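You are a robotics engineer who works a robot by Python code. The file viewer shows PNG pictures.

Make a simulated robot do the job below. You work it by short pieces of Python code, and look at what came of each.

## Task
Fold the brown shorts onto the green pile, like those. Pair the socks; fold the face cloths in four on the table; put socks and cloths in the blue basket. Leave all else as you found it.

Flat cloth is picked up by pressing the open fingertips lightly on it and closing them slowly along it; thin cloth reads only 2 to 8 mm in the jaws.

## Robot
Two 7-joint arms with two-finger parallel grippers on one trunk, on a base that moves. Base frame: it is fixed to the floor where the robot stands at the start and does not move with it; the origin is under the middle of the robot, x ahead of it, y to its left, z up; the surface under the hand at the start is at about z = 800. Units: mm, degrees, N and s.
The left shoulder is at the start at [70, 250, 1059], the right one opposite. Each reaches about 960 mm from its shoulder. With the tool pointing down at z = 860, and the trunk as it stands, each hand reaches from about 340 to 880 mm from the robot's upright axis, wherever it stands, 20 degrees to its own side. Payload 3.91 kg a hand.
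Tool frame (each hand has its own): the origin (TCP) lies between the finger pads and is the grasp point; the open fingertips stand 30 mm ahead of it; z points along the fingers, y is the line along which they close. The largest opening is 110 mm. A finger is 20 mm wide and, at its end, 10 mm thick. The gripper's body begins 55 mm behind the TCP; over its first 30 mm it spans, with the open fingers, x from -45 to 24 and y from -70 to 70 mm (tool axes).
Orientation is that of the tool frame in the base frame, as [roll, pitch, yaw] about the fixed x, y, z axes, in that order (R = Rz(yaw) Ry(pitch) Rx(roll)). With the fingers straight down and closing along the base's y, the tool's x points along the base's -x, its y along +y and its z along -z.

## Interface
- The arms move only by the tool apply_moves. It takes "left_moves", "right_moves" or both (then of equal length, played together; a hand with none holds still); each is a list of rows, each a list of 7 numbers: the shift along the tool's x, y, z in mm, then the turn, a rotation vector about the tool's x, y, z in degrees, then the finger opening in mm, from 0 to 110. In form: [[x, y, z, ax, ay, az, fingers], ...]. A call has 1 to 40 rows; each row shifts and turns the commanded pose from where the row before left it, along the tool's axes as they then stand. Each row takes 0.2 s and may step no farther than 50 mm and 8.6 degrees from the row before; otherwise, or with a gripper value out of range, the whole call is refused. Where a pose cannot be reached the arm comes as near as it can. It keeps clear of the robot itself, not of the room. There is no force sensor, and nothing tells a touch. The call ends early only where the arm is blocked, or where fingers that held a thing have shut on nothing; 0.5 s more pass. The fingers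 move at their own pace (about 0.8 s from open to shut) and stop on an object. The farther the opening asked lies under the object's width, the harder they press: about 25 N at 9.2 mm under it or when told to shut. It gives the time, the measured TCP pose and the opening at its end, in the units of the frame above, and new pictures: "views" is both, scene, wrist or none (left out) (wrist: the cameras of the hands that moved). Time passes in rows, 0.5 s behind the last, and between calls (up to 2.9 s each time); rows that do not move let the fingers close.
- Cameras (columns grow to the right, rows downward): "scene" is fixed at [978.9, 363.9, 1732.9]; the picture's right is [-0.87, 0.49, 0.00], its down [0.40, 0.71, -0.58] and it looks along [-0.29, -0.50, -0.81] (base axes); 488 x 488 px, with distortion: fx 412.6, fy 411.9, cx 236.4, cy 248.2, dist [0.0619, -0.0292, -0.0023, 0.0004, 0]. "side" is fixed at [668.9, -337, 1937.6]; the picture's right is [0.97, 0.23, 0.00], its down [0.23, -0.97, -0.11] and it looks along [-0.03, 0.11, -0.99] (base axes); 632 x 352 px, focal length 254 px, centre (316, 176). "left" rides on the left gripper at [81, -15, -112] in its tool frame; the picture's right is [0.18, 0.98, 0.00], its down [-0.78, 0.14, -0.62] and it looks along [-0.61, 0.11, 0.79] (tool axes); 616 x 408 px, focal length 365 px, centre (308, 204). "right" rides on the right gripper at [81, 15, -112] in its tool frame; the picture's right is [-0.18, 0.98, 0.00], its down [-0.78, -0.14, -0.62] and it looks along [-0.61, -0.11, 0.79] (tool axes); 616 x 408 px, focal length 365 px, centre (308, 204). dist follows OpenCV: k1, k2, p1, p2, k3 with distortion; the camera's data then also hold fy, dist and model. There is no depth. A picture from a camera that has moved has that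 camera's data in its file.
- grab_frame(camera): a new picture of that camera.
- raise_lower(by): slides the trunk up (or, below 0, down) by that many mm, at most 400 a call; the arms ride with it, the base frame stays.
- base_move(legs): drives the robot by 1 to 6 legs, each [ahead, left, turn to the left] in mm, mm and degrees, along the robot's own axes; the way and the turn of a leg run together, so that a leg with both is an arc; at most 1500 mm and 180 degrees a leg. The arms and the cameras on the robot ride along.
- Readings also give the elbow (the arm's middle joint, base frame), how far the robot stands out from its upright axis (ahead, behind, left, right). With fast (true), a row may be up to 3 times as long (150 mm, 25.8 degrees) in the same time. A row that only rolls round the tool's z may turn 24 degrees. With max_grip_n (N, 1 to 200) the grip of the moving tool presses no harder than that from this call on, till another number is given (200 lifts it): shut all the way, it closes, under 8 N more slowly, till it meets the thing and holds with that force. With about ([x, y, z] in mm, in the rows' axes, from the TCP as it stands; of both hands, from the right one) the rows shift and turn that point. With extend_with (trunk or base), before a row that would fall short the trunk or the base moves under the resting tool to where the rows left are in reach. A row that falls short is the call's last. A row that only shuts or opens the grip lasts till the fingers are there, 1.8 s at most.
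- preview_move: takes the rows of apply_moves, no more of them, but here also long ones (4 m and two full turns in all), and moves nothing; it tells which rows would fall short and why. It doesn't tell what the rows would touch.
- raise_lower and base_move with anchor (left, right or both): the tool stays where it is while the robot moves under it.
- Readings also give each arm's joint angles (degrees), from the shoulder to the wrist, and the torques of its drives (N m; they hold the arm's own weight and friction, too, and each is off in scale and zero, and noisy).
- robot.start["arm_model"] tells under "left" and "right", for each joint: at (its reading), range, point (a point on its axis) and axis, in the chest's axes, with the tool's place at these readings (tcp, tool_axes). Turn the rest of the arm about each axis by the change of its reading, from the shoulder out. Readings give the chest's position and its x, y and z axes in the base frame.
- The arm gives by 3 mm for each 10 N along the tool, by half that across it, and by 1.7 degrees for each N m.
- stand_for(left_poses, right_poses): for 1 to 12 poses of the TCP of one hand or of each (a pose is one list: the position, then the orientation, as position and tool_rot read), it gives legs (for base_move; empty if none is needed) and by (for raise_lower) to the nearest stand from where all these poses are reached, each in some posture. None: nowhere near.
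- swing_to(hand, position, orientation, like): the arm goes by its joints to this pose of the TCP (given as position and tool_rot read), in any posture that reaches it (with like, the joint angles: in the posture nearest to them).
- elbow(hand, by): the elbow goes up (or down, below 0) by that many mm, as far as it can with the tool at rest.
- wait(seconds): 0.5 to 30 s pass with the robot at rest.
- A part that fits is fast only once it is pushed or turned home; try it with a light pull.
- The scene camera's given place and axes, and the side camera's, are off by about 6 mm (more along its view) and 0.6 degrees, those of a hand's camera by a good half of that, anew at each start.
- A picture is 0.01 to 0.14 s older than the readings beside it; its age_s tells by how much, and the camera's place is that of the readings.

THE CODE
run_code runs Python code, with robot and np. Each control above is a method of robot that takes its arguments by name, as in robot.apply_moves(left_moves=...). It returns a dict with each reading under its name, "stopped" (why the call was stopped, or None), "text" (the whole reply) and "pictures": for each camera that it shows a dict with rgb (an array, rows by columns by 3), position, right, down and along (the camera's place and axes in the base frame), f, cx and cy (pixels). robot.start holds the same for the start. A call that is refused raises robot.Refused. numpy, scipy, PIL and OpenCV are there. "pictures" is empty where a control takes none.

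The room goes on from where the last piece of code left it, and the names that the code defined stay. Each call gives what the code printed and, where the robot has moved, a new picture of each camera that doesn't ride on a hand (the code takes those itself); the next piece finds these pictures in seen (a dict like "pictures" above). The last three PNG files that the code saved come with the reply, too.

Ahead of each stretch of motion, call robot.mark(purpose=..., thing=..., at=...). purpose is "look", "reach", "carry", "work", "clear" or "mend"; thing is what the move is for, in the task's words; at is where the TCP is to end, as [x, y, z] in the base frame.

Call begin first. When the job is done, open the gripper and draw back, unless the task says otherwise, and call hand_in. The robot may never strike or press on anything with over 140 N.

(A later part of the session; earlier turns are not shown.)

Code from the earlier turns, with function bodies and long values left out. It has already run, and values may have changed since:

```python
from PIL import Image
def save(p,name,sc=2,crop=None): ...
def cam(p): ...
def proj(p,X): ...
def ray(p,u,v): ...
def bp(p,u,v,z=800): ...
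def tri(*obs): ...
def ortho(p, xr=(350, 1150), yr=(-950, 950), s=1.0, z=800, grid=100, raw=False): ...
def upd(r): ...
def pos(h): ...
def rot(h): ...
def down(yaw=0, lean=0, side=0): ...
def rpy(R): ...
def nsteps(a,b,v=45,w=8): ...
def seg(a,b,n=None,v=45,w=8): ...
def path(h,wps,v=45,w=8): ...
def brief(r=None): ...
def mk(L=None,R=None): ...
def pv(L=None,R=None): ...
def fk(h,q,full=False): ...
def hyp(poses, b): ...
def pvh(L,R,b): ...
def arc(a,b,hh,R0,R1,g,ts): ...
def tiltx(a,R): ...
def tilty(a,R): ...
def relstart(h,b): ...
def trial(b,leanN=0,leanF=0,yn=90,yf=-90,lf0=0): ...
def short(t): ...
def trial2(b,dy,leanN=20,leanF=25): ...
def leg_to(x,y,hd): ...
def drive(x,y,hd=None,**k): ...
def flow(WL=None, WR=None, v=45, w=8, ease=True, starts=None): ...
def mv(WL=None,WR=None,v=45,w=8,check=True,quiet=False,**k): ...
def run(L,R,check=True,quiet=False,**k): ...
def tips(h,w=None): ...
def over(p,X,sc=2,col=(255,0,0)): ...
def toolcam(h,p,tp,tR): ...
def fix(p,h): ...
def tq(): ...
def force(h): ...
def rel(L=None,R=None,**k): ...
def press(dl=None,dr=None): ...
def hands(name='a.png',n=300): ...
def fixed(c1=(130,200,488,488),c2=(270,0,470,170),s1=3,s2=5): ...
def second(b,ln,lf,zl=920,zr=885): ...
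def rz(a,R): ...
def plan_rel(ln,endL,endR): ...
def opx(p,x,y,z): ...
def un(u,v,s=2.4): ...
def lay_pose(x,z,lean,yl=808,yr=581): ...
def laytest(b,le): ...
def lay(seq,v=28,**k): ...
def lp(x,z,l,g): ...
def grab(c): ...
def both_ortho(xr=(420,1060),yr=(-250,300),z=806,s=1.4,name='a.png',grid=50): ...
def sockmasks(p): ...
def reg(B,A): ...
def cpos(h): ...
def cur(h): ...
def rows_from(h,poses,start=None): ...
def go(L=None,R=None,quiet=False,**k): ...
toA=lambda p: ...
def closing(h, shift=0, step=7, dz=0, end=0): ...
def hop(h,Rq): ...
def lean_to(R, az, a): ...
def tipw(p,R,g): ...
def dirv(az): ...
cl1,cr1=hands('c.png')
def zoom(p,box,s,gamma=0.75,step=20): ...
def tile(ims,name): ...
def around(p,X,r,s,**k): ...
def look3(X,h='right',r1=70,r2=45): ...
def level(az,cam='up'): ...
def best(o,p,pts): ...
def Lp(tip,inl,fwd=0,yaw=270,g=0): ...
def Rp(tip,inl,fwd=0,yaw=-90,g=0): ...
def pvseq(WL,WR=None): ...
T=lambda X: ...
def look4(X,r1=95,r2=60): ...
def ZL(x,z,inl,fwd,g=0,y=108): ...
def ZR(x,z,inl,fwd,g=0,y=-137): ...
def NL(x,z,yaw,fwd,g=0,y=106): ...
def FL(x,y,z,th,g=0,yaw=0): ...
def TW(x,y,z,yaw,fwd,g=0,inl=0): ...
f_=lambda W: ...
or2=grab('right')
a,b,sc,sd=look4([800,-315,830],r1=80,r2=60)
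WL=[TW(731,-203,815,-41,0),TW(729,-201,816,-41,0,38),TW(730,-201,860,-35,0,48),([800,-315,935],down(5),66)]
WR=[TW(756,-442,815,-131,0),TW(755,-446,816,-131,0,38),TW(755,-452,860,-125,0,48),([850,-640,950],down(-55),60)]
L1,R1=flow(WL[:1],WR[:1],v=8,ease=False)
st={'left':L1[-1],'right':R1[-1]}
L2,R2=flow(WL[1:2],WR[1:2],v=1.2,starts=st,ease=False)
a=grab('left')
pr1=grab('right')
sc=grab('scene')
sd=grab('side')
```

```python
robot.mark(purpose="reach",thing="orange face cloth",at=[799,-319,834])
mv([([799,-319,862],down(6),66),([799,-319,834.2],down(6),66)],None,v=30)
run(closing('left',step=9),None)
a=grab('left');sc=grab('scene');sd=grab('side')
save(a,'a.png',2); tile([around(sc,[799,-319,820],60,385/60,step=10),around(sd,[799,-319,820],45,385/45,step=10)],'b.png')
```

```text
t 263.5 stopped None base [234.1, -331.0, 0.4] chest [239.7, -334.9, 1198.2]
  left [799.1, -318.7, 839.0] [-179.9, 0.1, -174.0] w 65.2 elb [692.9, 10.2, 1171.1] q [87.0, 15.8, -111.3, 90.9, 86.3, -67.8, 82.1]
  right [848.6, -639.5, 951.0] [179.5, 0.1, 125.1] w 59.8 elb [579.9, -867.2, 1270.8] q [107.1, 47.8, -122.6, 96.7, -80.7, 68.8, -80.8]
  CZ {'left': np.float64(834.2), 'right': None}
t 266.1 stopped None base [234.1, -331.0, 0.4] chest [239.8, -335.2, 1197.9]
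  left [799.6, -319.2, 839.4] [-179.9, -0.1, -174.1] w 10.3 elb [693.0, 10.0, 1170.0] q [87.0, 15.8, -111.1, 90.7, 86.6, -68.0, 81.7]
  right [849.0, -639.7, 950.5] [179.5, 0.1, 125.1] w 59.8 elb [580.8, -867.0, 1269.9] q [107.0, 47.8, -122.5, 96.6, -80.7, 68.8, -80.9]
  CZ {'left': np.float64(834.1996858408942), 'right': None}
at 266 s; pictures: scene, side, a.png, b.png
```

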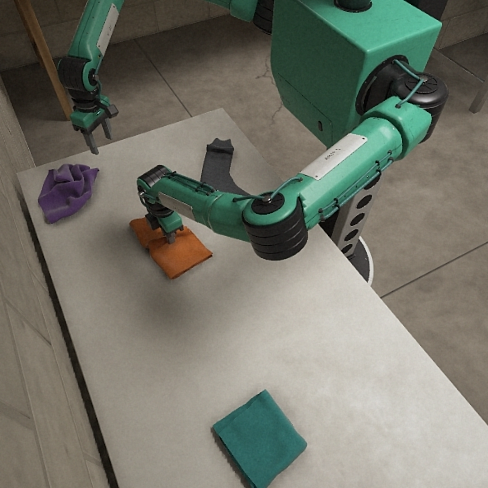

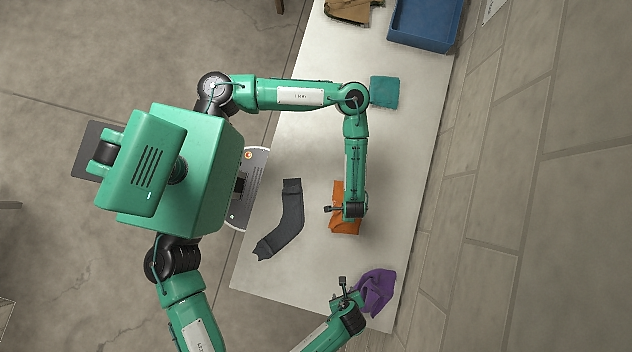

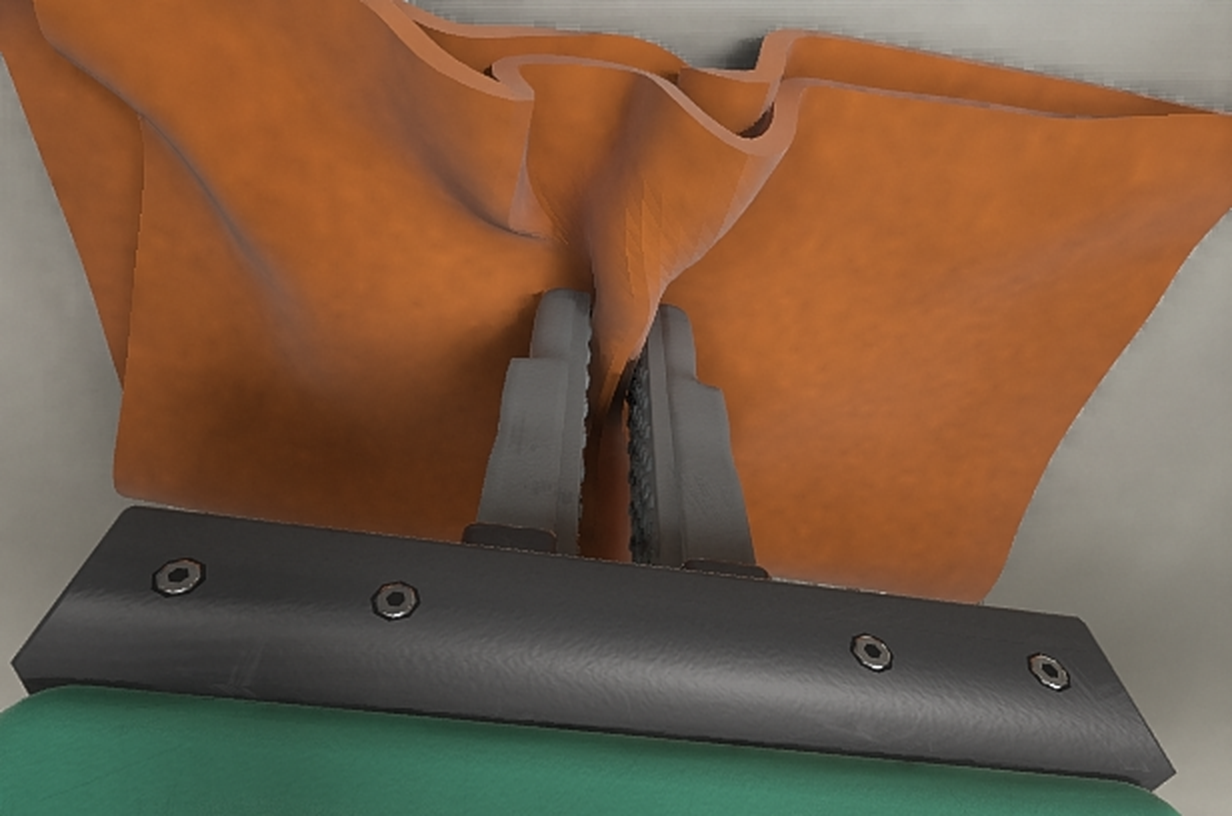

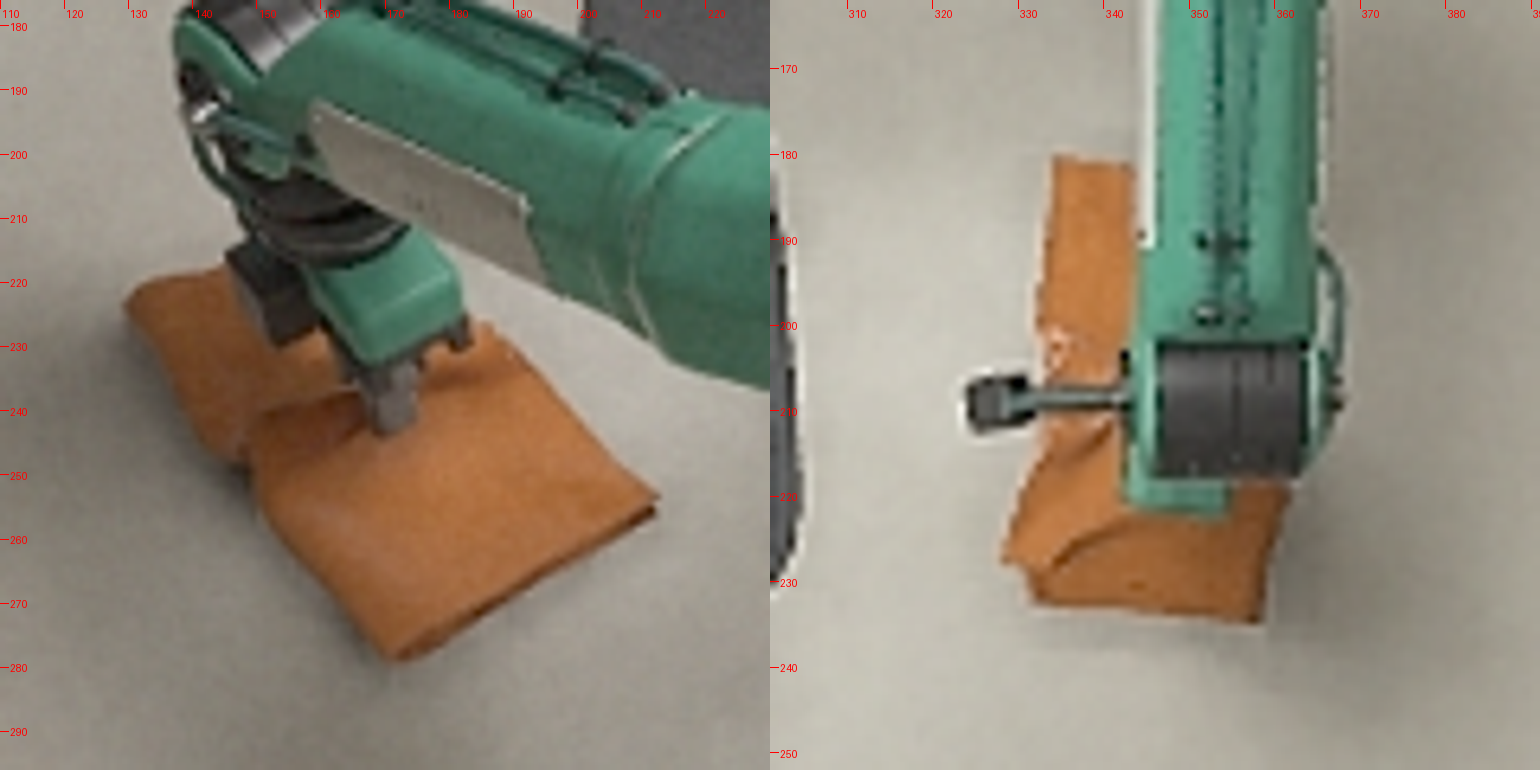

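```python
W=[FL(797,-315,880,0,yaw=5),FL(770,-240,948,0,yaw=2),FL(695,30,945,8),FL(685,118,925,20),FL(685,170,897,30),FL(685,226,864,38),FL(685,282,826,42)]
print(pvseq(W+[FL(685,318,843,40,32)]))
robot.mark(purpose="work",thing="orange face cloth",at=[685,302,848])
L1,_=flow(W[:3],None,v=42)
mv(W[:3],None,v=42)
a=grab('left');sc=grab('scene');sd=grab('side')
save(a,'a.png',2); tile([around(sc,[695,30,880],60,385/60,step=10),around(sd,[695,30,880],45,385/45,step=10)],'b.png')
```

```text
every row is in reach
t 269.9 stopped None base [234.1, -331.0, 0.4] chest [239.8, -333.3, 1199.8]
  left [693.7, 34.4, 975.1] [-172.3, -0.2, -179.8] w 9.4 elb [414.0, 301.1, 1215.0] q [100.8, 76.4, -107.9, 121.4, 93.9, -77.0, 43.6]
  right [849.6, -638.4, 950.6] [179.6, 0.1, 125.1] w 59.8 elb [581.1, -867.0, 1271.0] q [106.8, 47.7, -122.6, 96.4, -80.8, 68.6, -80.9]
  CZ {'left': None, 'right': None}
at 270 s; pictures: scene, side, a.png, b.png
```

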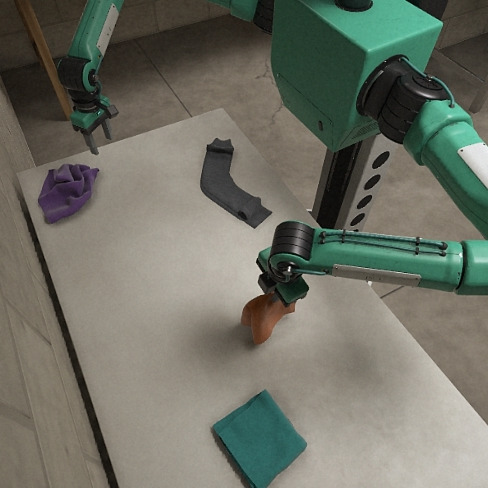

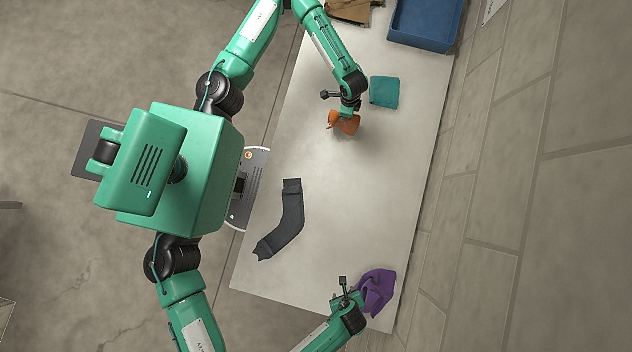

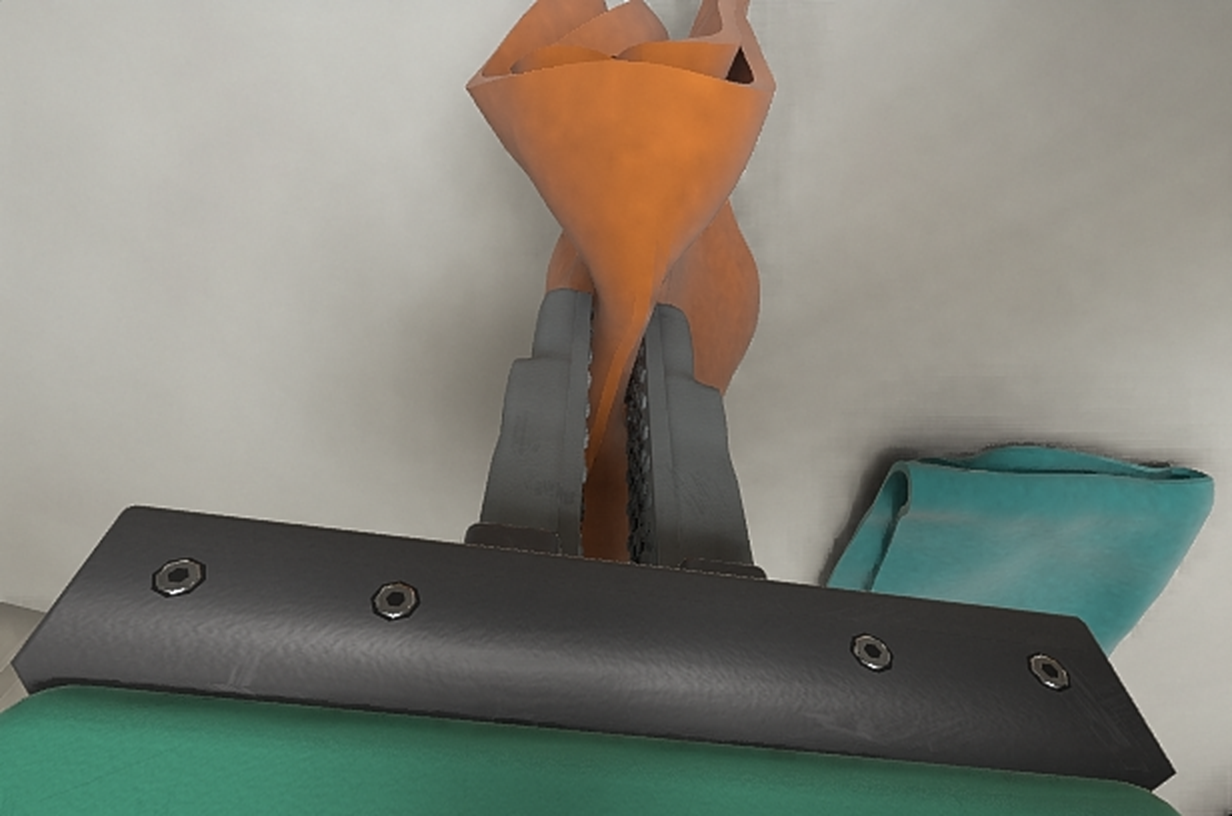

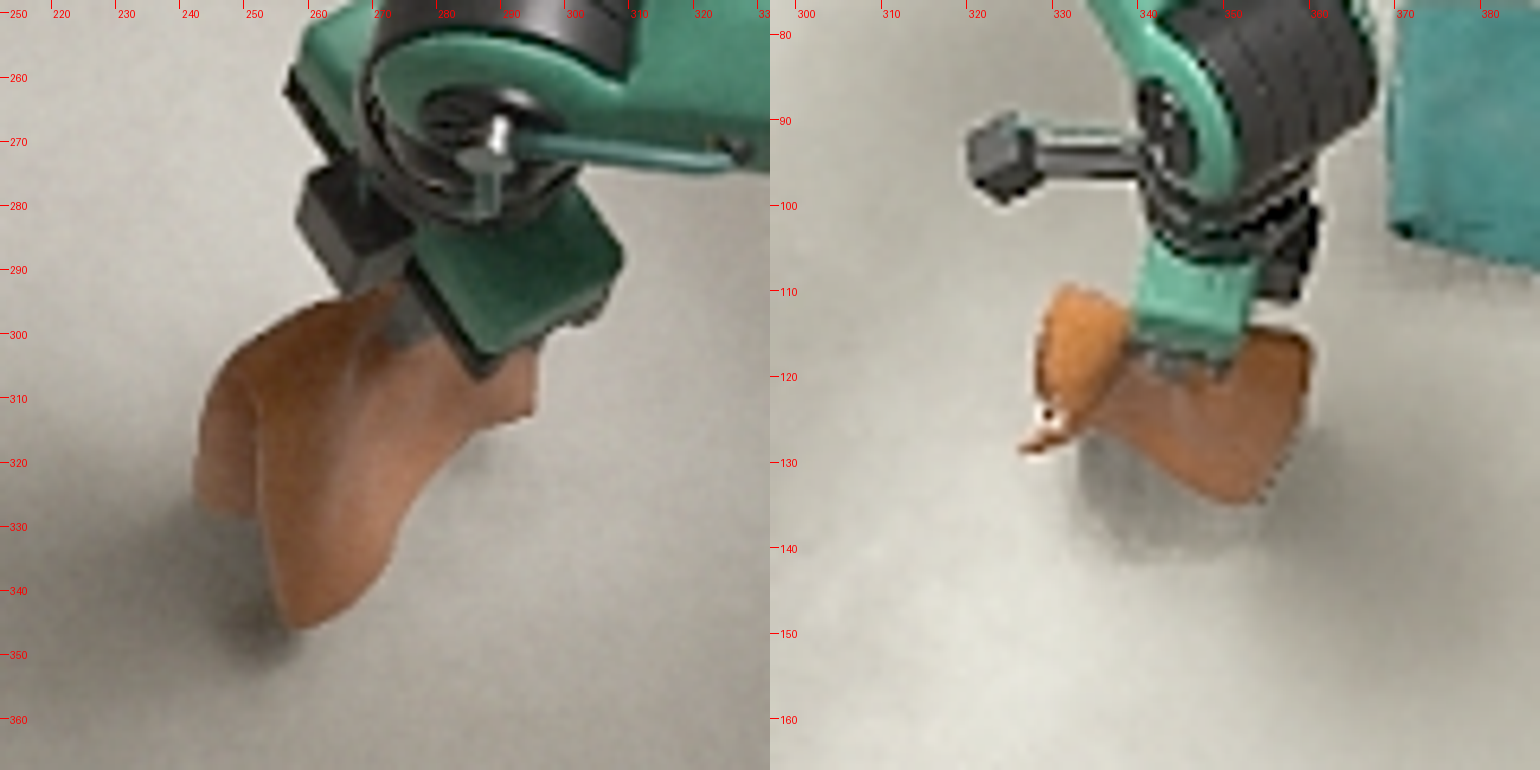

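```python
W=[FL(687,85,924,24),FL(685,150,898,33),FL(685,218,866,39),FL(685,282,826,42)]
mv(W,None,v=28,w=7)
a=grab('left');sc=grab('scene');sd=grab('side')
save(a,'a.png',2); tile([around(sc,[685,230,820],70,385/70,step=10),around(sd,[685,230,820],45,385/45,step=10)],'b.png')
```

```text
t 273.8 stopped None base [234.1, -331.0, 0.4] chest [239.6, -332.5, 1200.2]
  left [686.4, 301.7, 846.8] [-137.9, 0.1, 179.8] w 9.3 elb [388.9, 307.2, 1179.0] q [81.8, 79.8, -116.3, 65.1, 145.0, -78.2, -34.8]
  right [849.4, -638.0, 950.9] [179.6, 0.2, 125.1] w 59.8 elb [581.1, -867.0, 1271.0] q [106.7, 47.7, -122.6, 96.4, -80.8, 68.6, -80.9]
  CZ {'left': None, 'right': None}
at 274 s; pictures: scene, side, a.png, b.png
```

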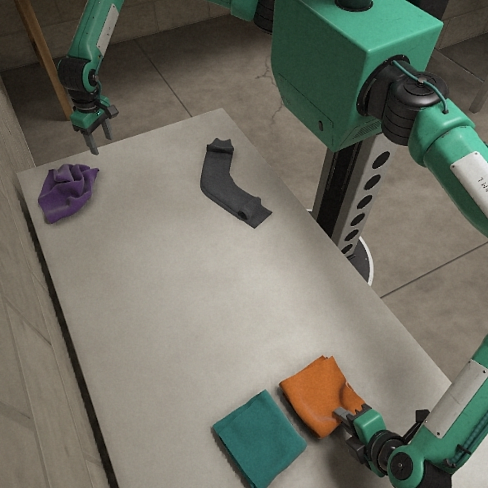

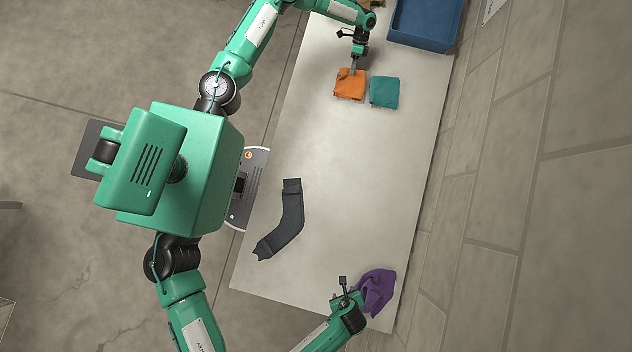

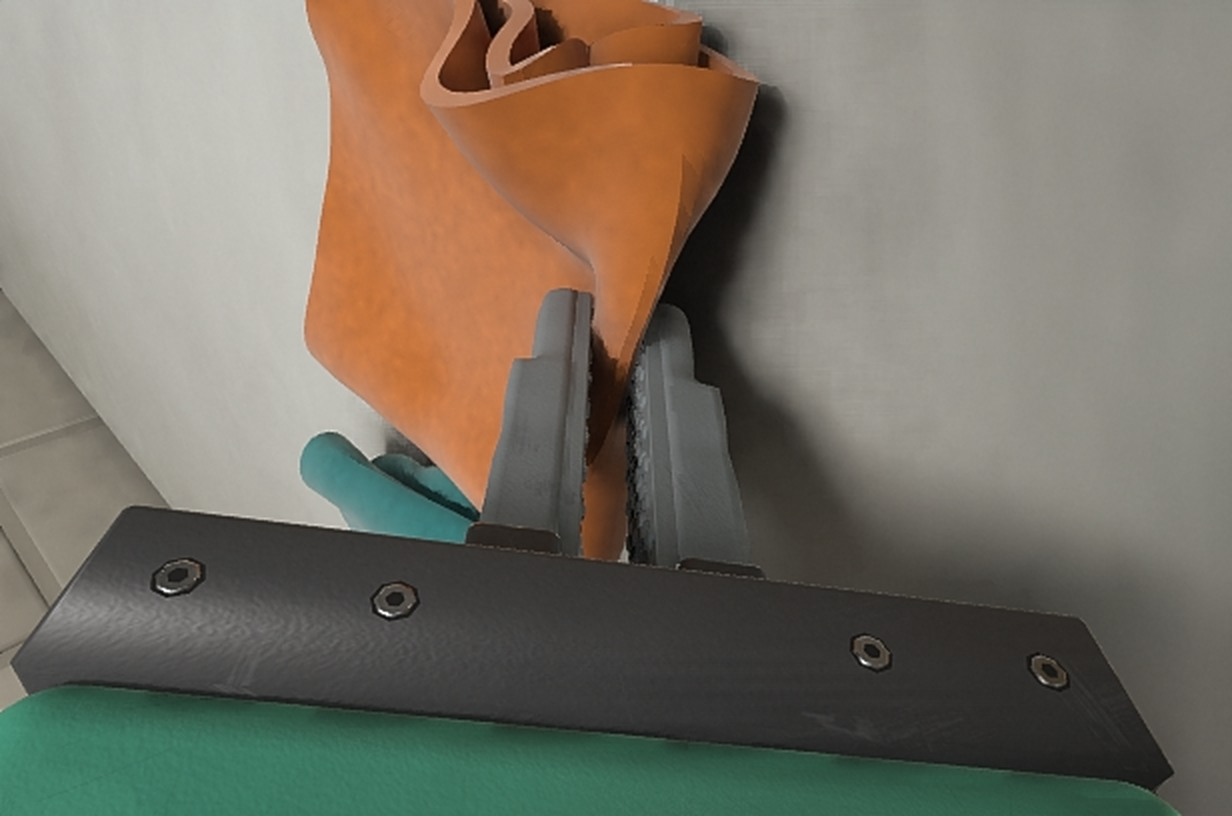

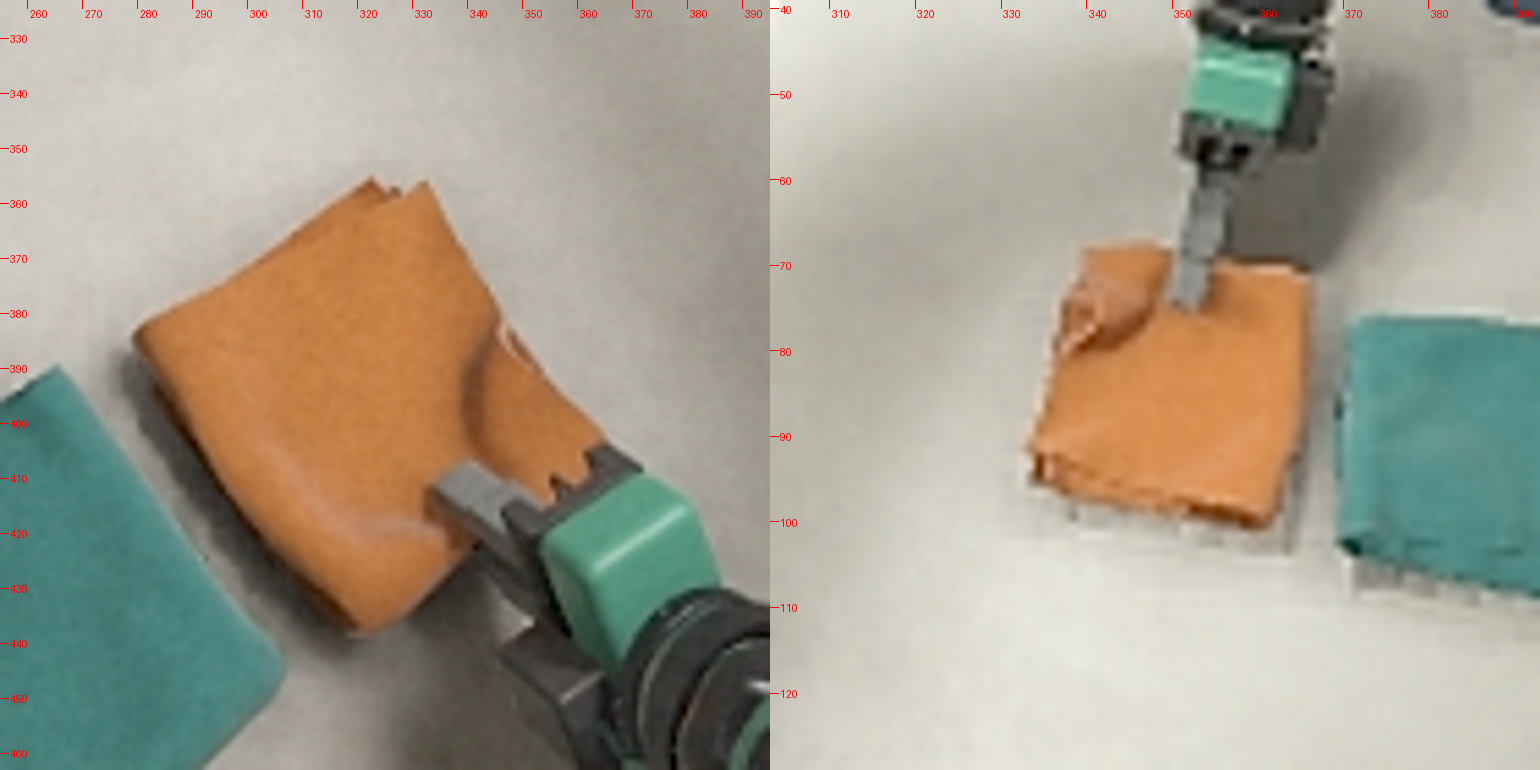

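```python
def enh(p,box,s):
    q=dict(p); x=p['rgb'].astype(float); q['rgb']=np.clip((x-10)*1.9,0,255).astype(np.uint8); return zoom(q,box,s,gamma=0.8)
enh(or2,(250,20,530,250),4.5).save('a.png')
enh(pr1,(310,0,616,250),4.2).save('b.png')
tile([enh(sc,(30,155,110,235),9),enh(sd,(340,262,402,324),11.6)],'c.png')
```

```text
at 274 s; pictures: a.png, b.png, c.png
```

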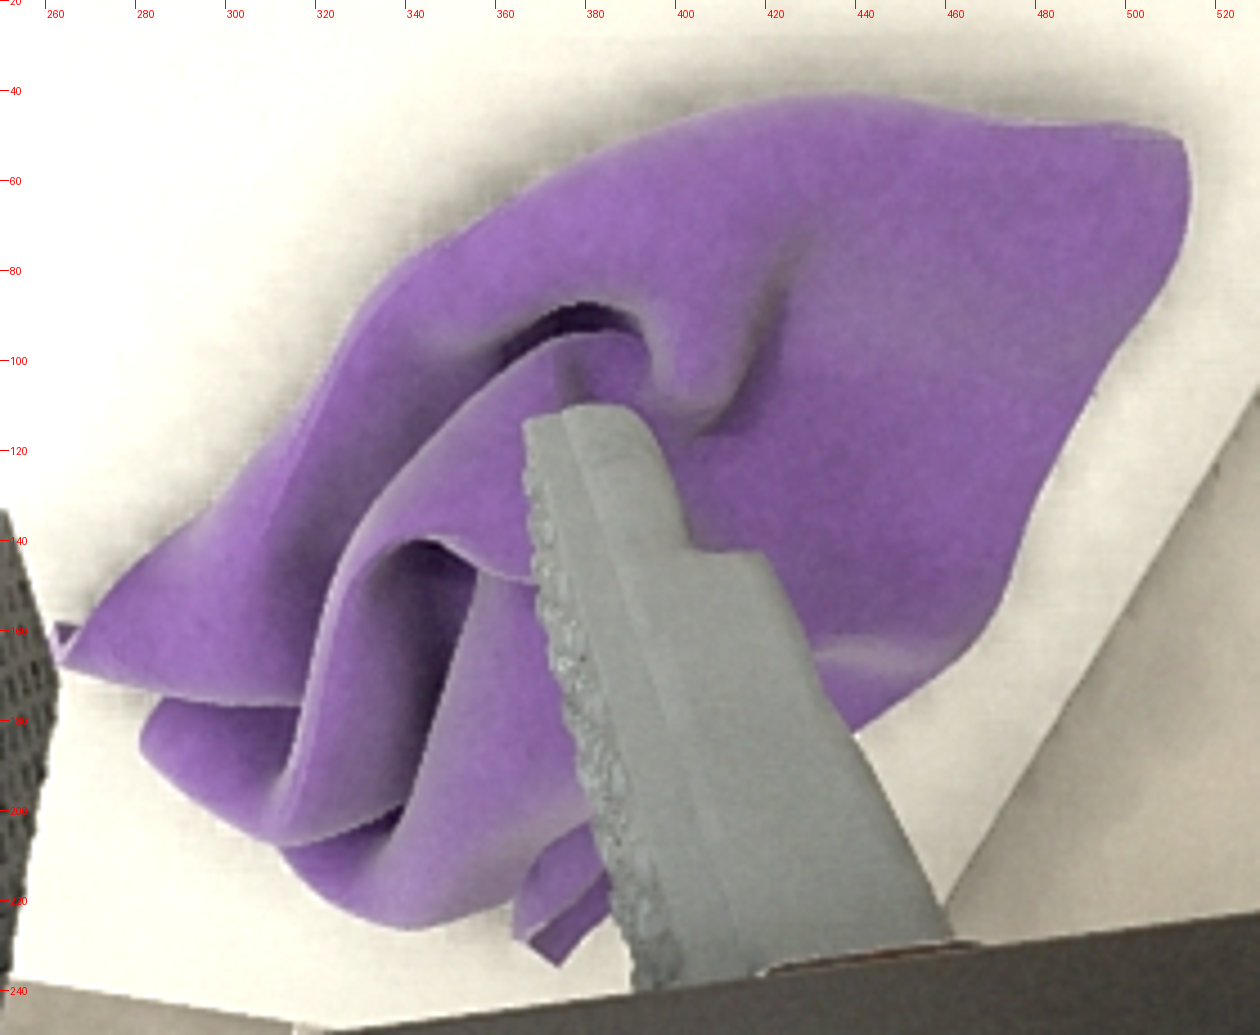

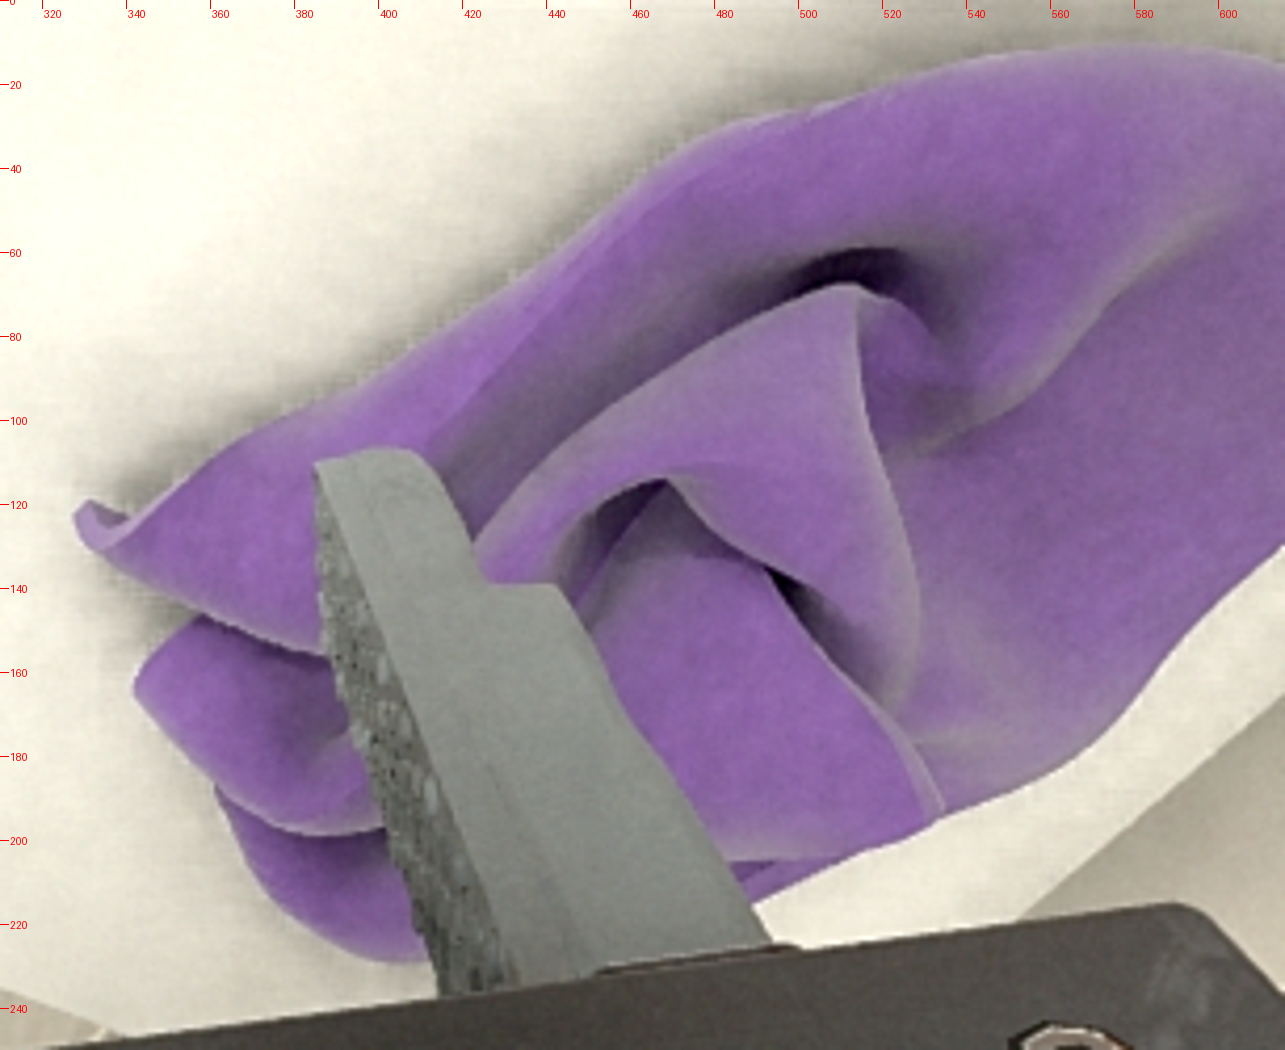

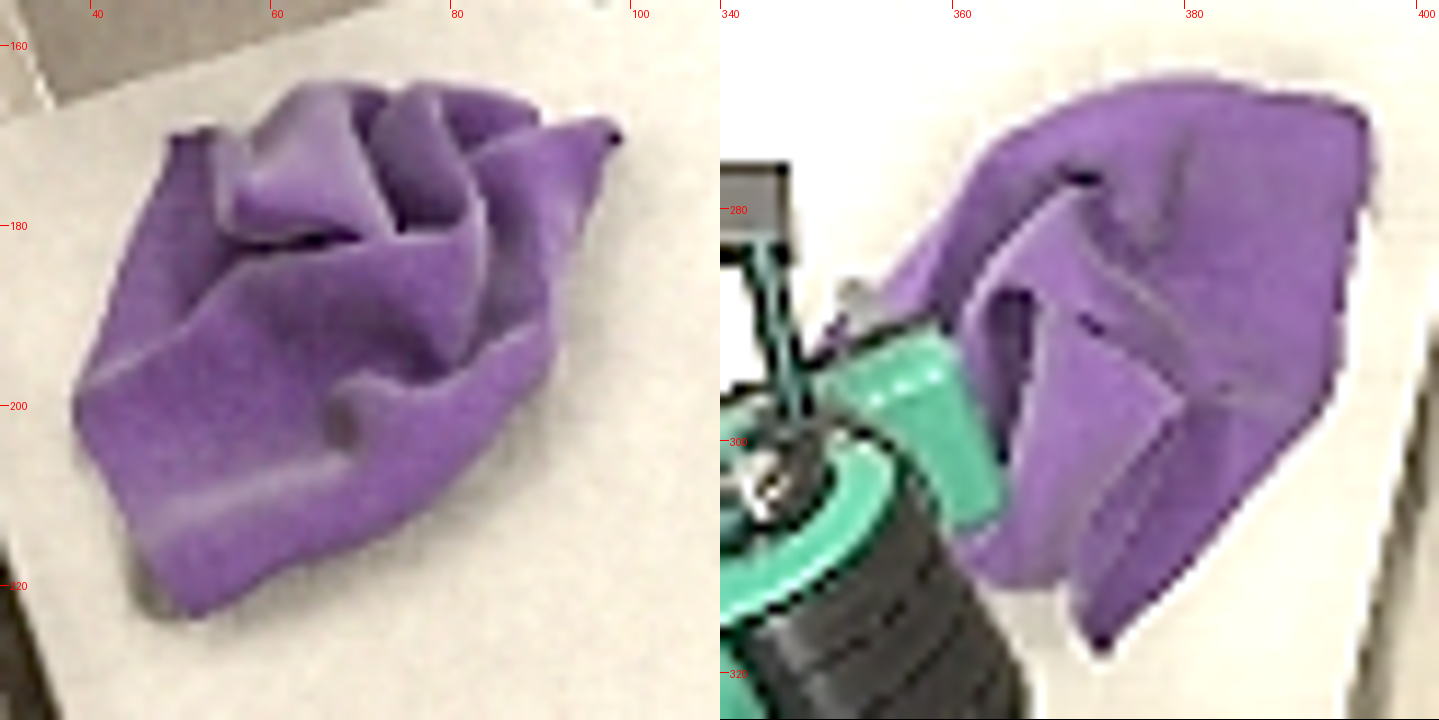

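```python
N,e=tri((pr1,329,123),(or2,262,163),(cr1,201,114),(sc,98.5,170)); print(N,e)
robot.mark(purpose="clear",thing="orange face cloth",at=[690,300,930])
L1,_=flow([FL(685,284,826,42,30)],None,v=0.9,ease=False)
L2,_=flow([FL(685,320,843,40,32),FL(690,300,905,25,40)],None,v=45,w=8,starts={'left':L1[-1]})
run(L1+L2,None,quiet=True)
robot.mark(purpose="reach",thing="purple face cloth",at=[885,-660,895])
mv([([720,20,1010],down(-30),50)],[([880,-662,897],down(5),52)],v=45)
pr2=grab('right'); sc=grab('scene'); sd=grab('side')
enh(pr2,(150,0,480,230),4).save('a.png'); tile([around(sc,[685,230,820],70,385/70,step=10),around(sd,[685,230,820],45,385/45,step=10)],'b.png')
```

```text
[ 881.8479889  -671.90410749  810.10604614] [0.9, 1.4, 2.1, 0.2]
t 279.0 stopped None base [234.1, -331.0, 0.4] chest [240.1, -333.5, 1199.4]
  left [721.1, 20.0, 1009.9] [179.9, 0.0, 150.1] w 49.4 elb [459.1, 284.1, 1235.0] q [104.7, 69.1, -106.9, 119.2, 92.8, -84.7, 19.0]
  right [880.5, -664.9, 895.7] [-179.9, -0.2, -175.4] w 53.9 elb [596.0, -858.1, 1233.1] q [98.5, 46.1, -120.1, 86.9, -82.3, 66.6, -146.7]
  CZ {'left': None, 'right': None}
at 279 s; pictures: scene, side, a.png, b.png
```

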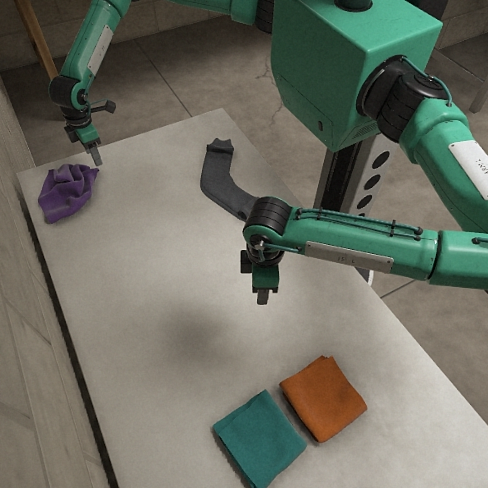

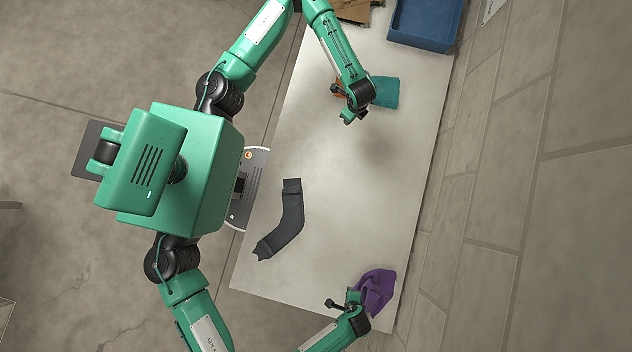

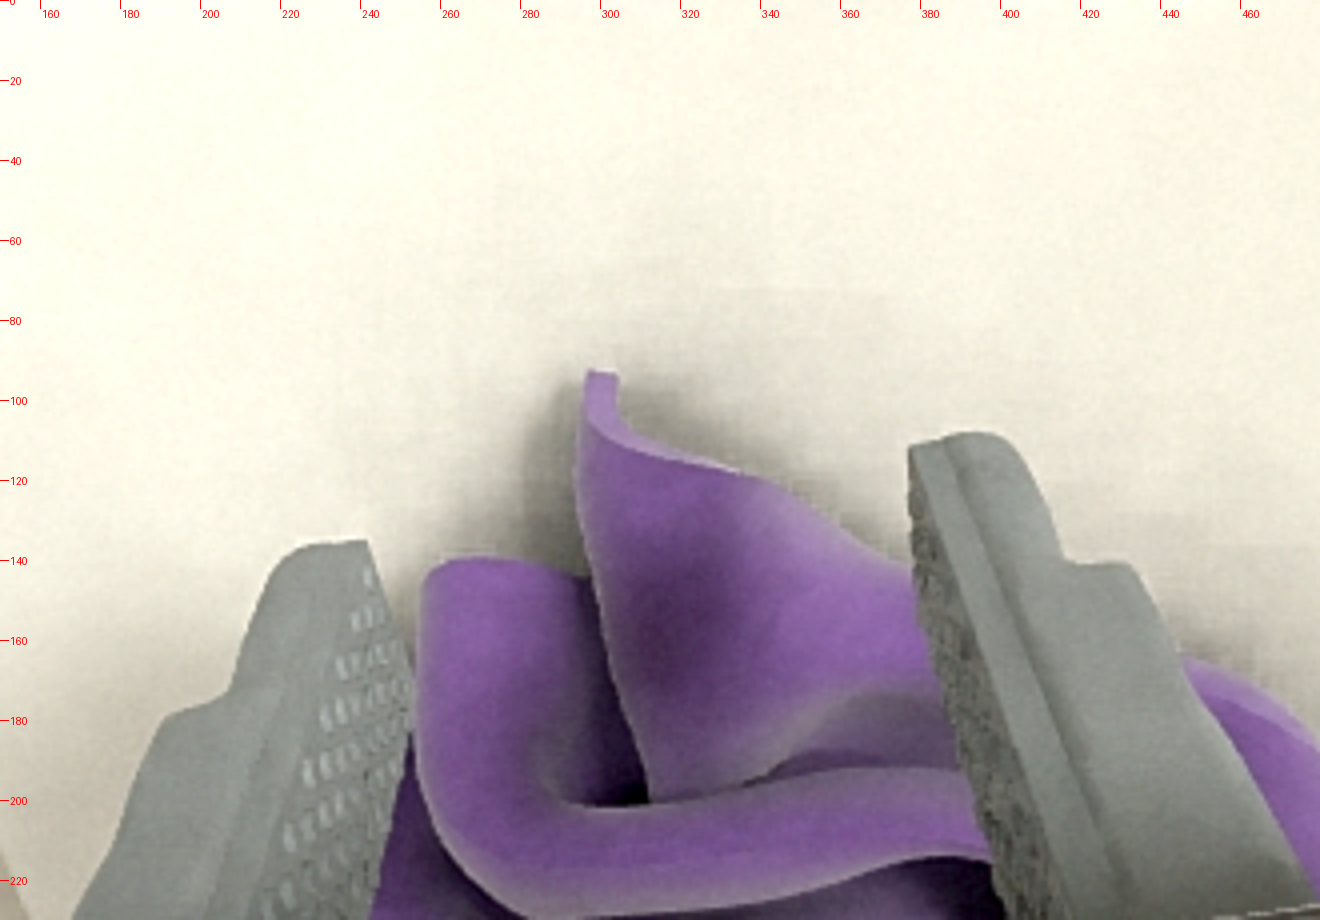

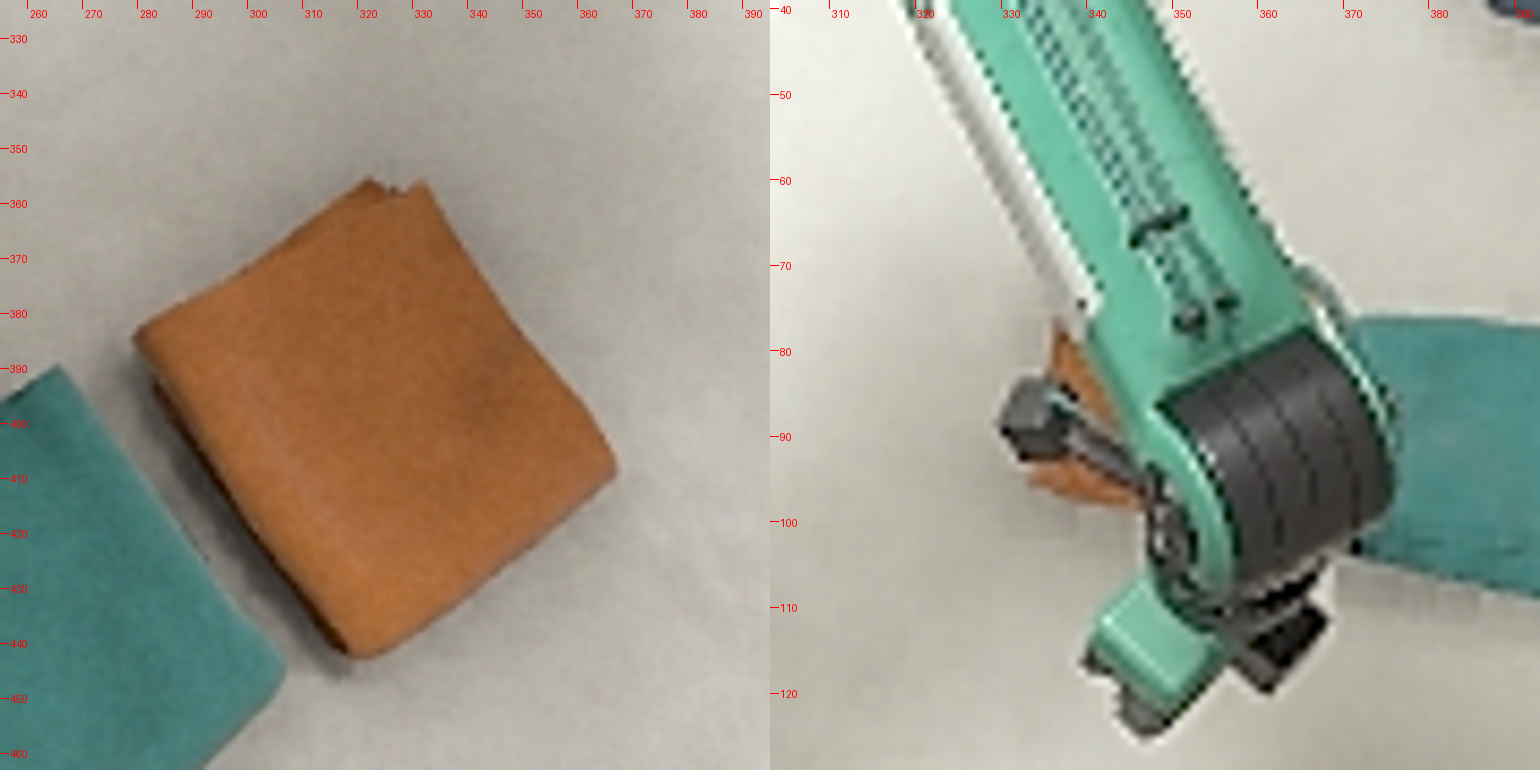

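```python
print('tip',tri((pr2,300,92.5),(pr1,331,119.5),(or2,263,158.5)))
print('bend',tri((pr2,298,107),(pr1,334,131),(or2,264,168)))
print('pleat',tri((pr2,257,143),(pr1,342,163),(or2,281,184)))
X0=best([(pr2,335,118)],pr1,[(340,123),(360,105),(385,96)]) if False else None
for z in (810,820,830): print(z,bp(pr2,335,118,z),proj(pr1,bp(pr2,335,118,z)),'|',bp(pr2,298,143,z),proj(pr1,bp(pr2,298,143,z)))
q=dict(pr2); q['rgb']=np.clip((pr2['rgb'].astype(float)-10)*1.9,0,255).astype(np.uint8)
q1=dict(pr1); q1['rgb']=np.clip((pr1['rgb'].astype(float)-10)*1.9,0,255).astype(np.uint8)
Image.fromarray(np.hstack([ortho(q,(850,970),(-730,-610),6,820,20),ortho(q1,(850,970),(-730,-610),6,820,20)])).save('a.png')
```

```text
tip (array([ 882.48783571, -671.70397799,  804.51165729]), [0.5, 0.5, 0.0])
bend (array([ 884.69689185, -672.97798335,  819.2004401 ]), [0.6, 0.3, 0.2])
pleat (array([ 905.54729829, -698.56836608,  810.16982186]), [2.3, 0.7, 3.0])
810 [ 896.74361706 -653.34622947  810.        ] [[360.2424798  108.17008225]] | [ 910.20077162 -676.12205437  810.        ] [[360.90519972 140.98757036]]
820 [ 892.11820811 -653.68573727  820.        ] [[355.99009739 111.91072565]] | [ 904.87807241 -675.28141961  820.        ] [[356.88573318 143.94628074]]
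830 [ 887.49279917 -654.02524507  830.        ] [[351.42636942 115.92524673]] | [ 899.55537321 -674.44078485  830.        ] [[352.56236706 147.12869016]]
at 279 s; pictures: a.png
```

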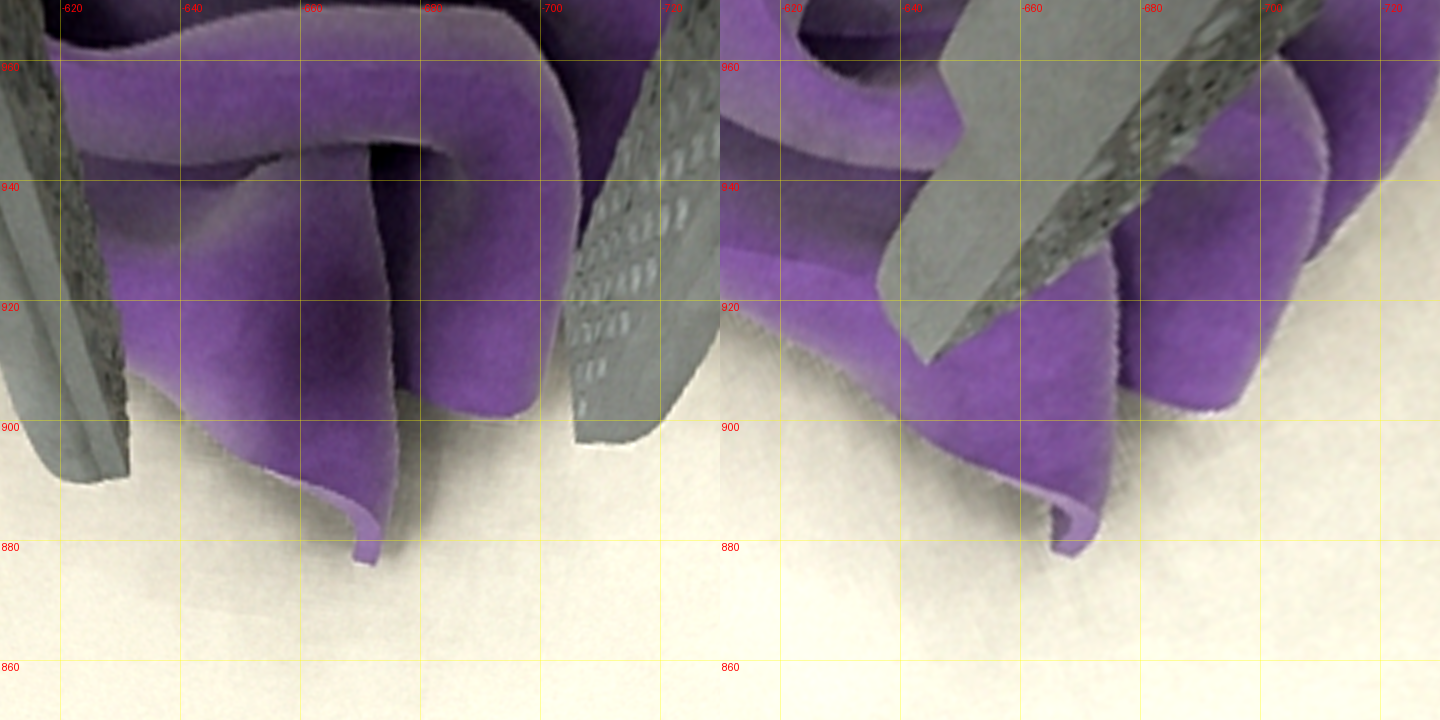

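```python
robot.mark(purpose="reach",thing="purple face cloth",at=[891,-665,833])
mv(None,[([888,-665,860],down(3),42),([891,-665,832.5],down(2),42)],v=25)
r4=grab('right')
run(None,closing('right',step=9))
r5=grab('right')
tile([enh(r4,(180,60,440,280),3),enh(r5,(180,60,440,280),3)],'a.png')
```

```text
t 280.4 stopped None base [234.1, -331.0, 0.4] chest [240.3, -333.3, 1198.8]
  left [720.9, 19.8, 1009.7] [179.9, 0.0, 150.1] w 49.4 elb [458.9, 283.7, 1239.2] q [106.5, 68.9, -108.9, 119.3, 93.2, -84.0, 19.1]
  right [890.6, -664.6, 833.1] [-180.0, 0.1, -177.8] w 39.9 elb [613.0, -842.1, 1203.0] q [92.6, 42.9, -121.5, 81.3, -83.1, 60.8, -145.8]
  CZ {'left': None, 'right': None}
t 283.2 stopped None base [234.1, -331.0, 0.4] chest [240.3, -333.3, 1198.8]
  left [721.0, 19.9, 1009.7] [179.9, 0.0, 150.1] w 49.4 elb [458.9, 283.7, 1239.2] q [106.5, 68.9, -108.9, 119.3, 93.2, -84.0, 19.0]
  right [890.4, -664.3, 833.0] [179.9, -0.1, -177.7] w 4.0 elb [613.2, -842.2, 1201.9] q [92.5, 42.9, -121.3, 81.2, -82.9, 61.0, -146.0]
  CZ {'left': None, 'right': None}
at 283 s; pictures: scene, side, a.png
```

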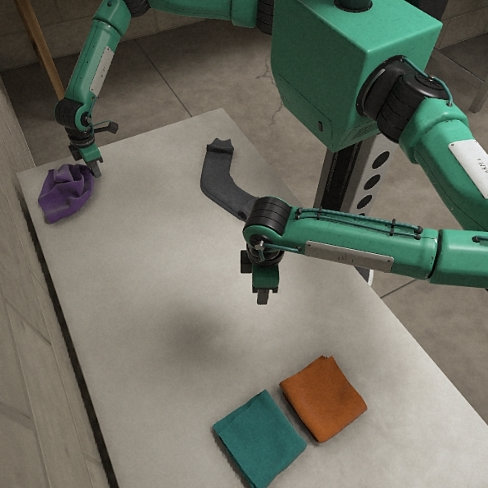

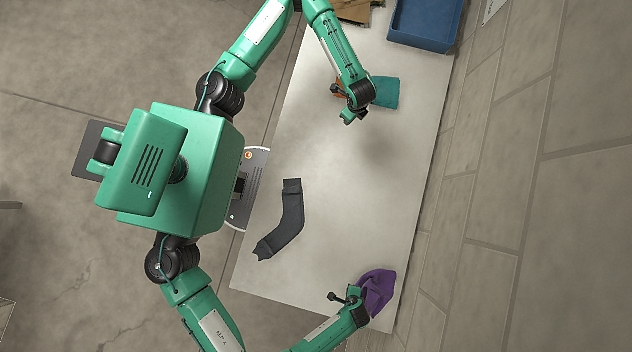

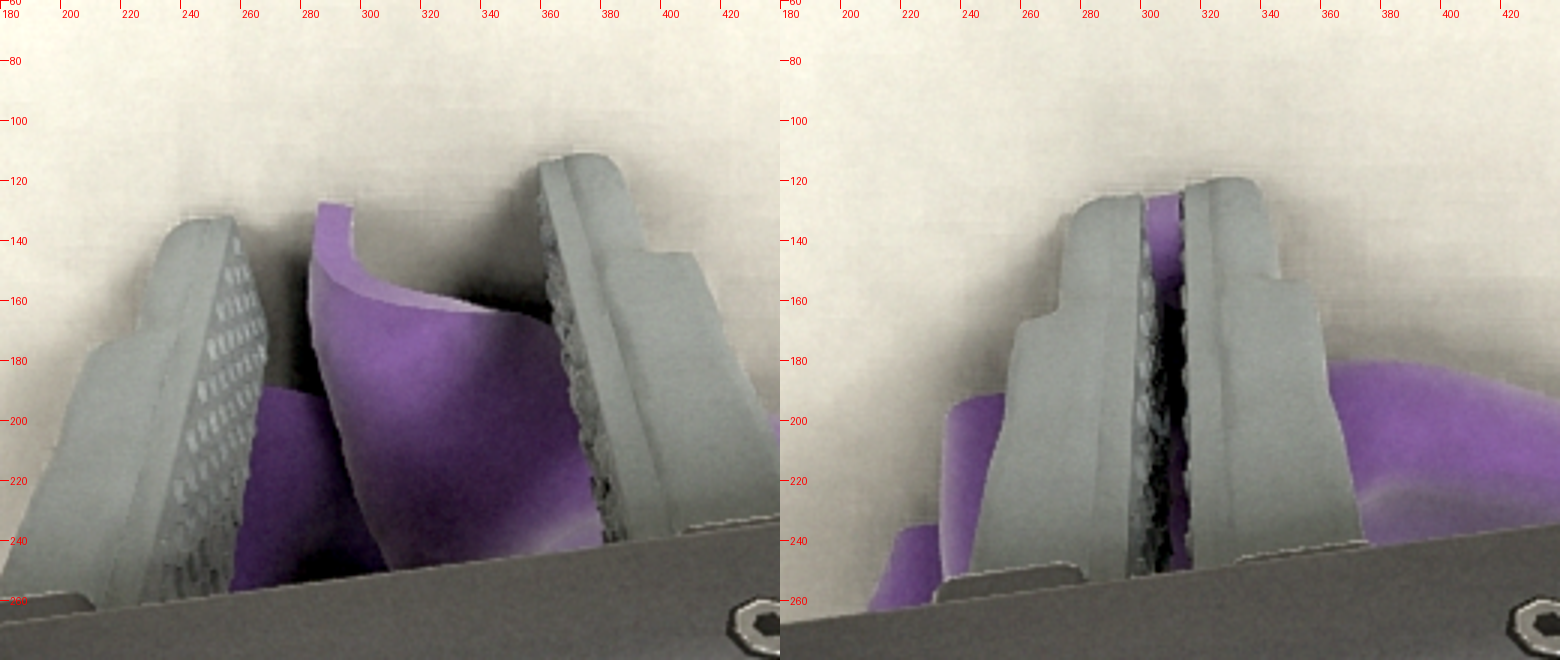

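```python
WR=[TW(895,-655,900,2,0),TW(860,-570,1080,10,-5),TW(780,-440,1205,20,-15)]
print(pvseq(None,WR))
robot.mark(purpose="work",thing="purple face cloth",at=[788,-440,1234])
mv(None,WR,v=42)
sc=grab('scene');sd=grab('side');a=grab('left');b=grab('right')
tile([around(sc,[790,-430,1020],90,385/90,step=10),around(sd,[790,-430,1020],50,385/50,step=10)],'a.png')
tile([zoom(a,(0,0,616,408),1.25),zoom(b,(0,0,616,408),1.25)],'b.png')
```

```text
every row is in reach
t 286.3 stopped None base [234.1, -331.0, 0.4] chest [240.2, -332.8, 1198.7]
  left [721.1, 20.1, 1009.7] [179.9, 0.0, 150.1] w 49.4 elb [460.0, 284.1, 1238.9] q [106.5, 68.9, -108.9, 119.3, 93.2, -84.0, 19.1]
  right [787.4, -440.3, 1234.9] [174.8, -13.9, -159.6] w 3.9 elb [619.1, -743.8, 1390.9] q [122.4, 26.7, -104.0, 87.0, -48.8, 100.7, -140.4]
  CZ {'left': None, 'right': None}
at 287 s; pictures: scene, side, a.png, b.png
```

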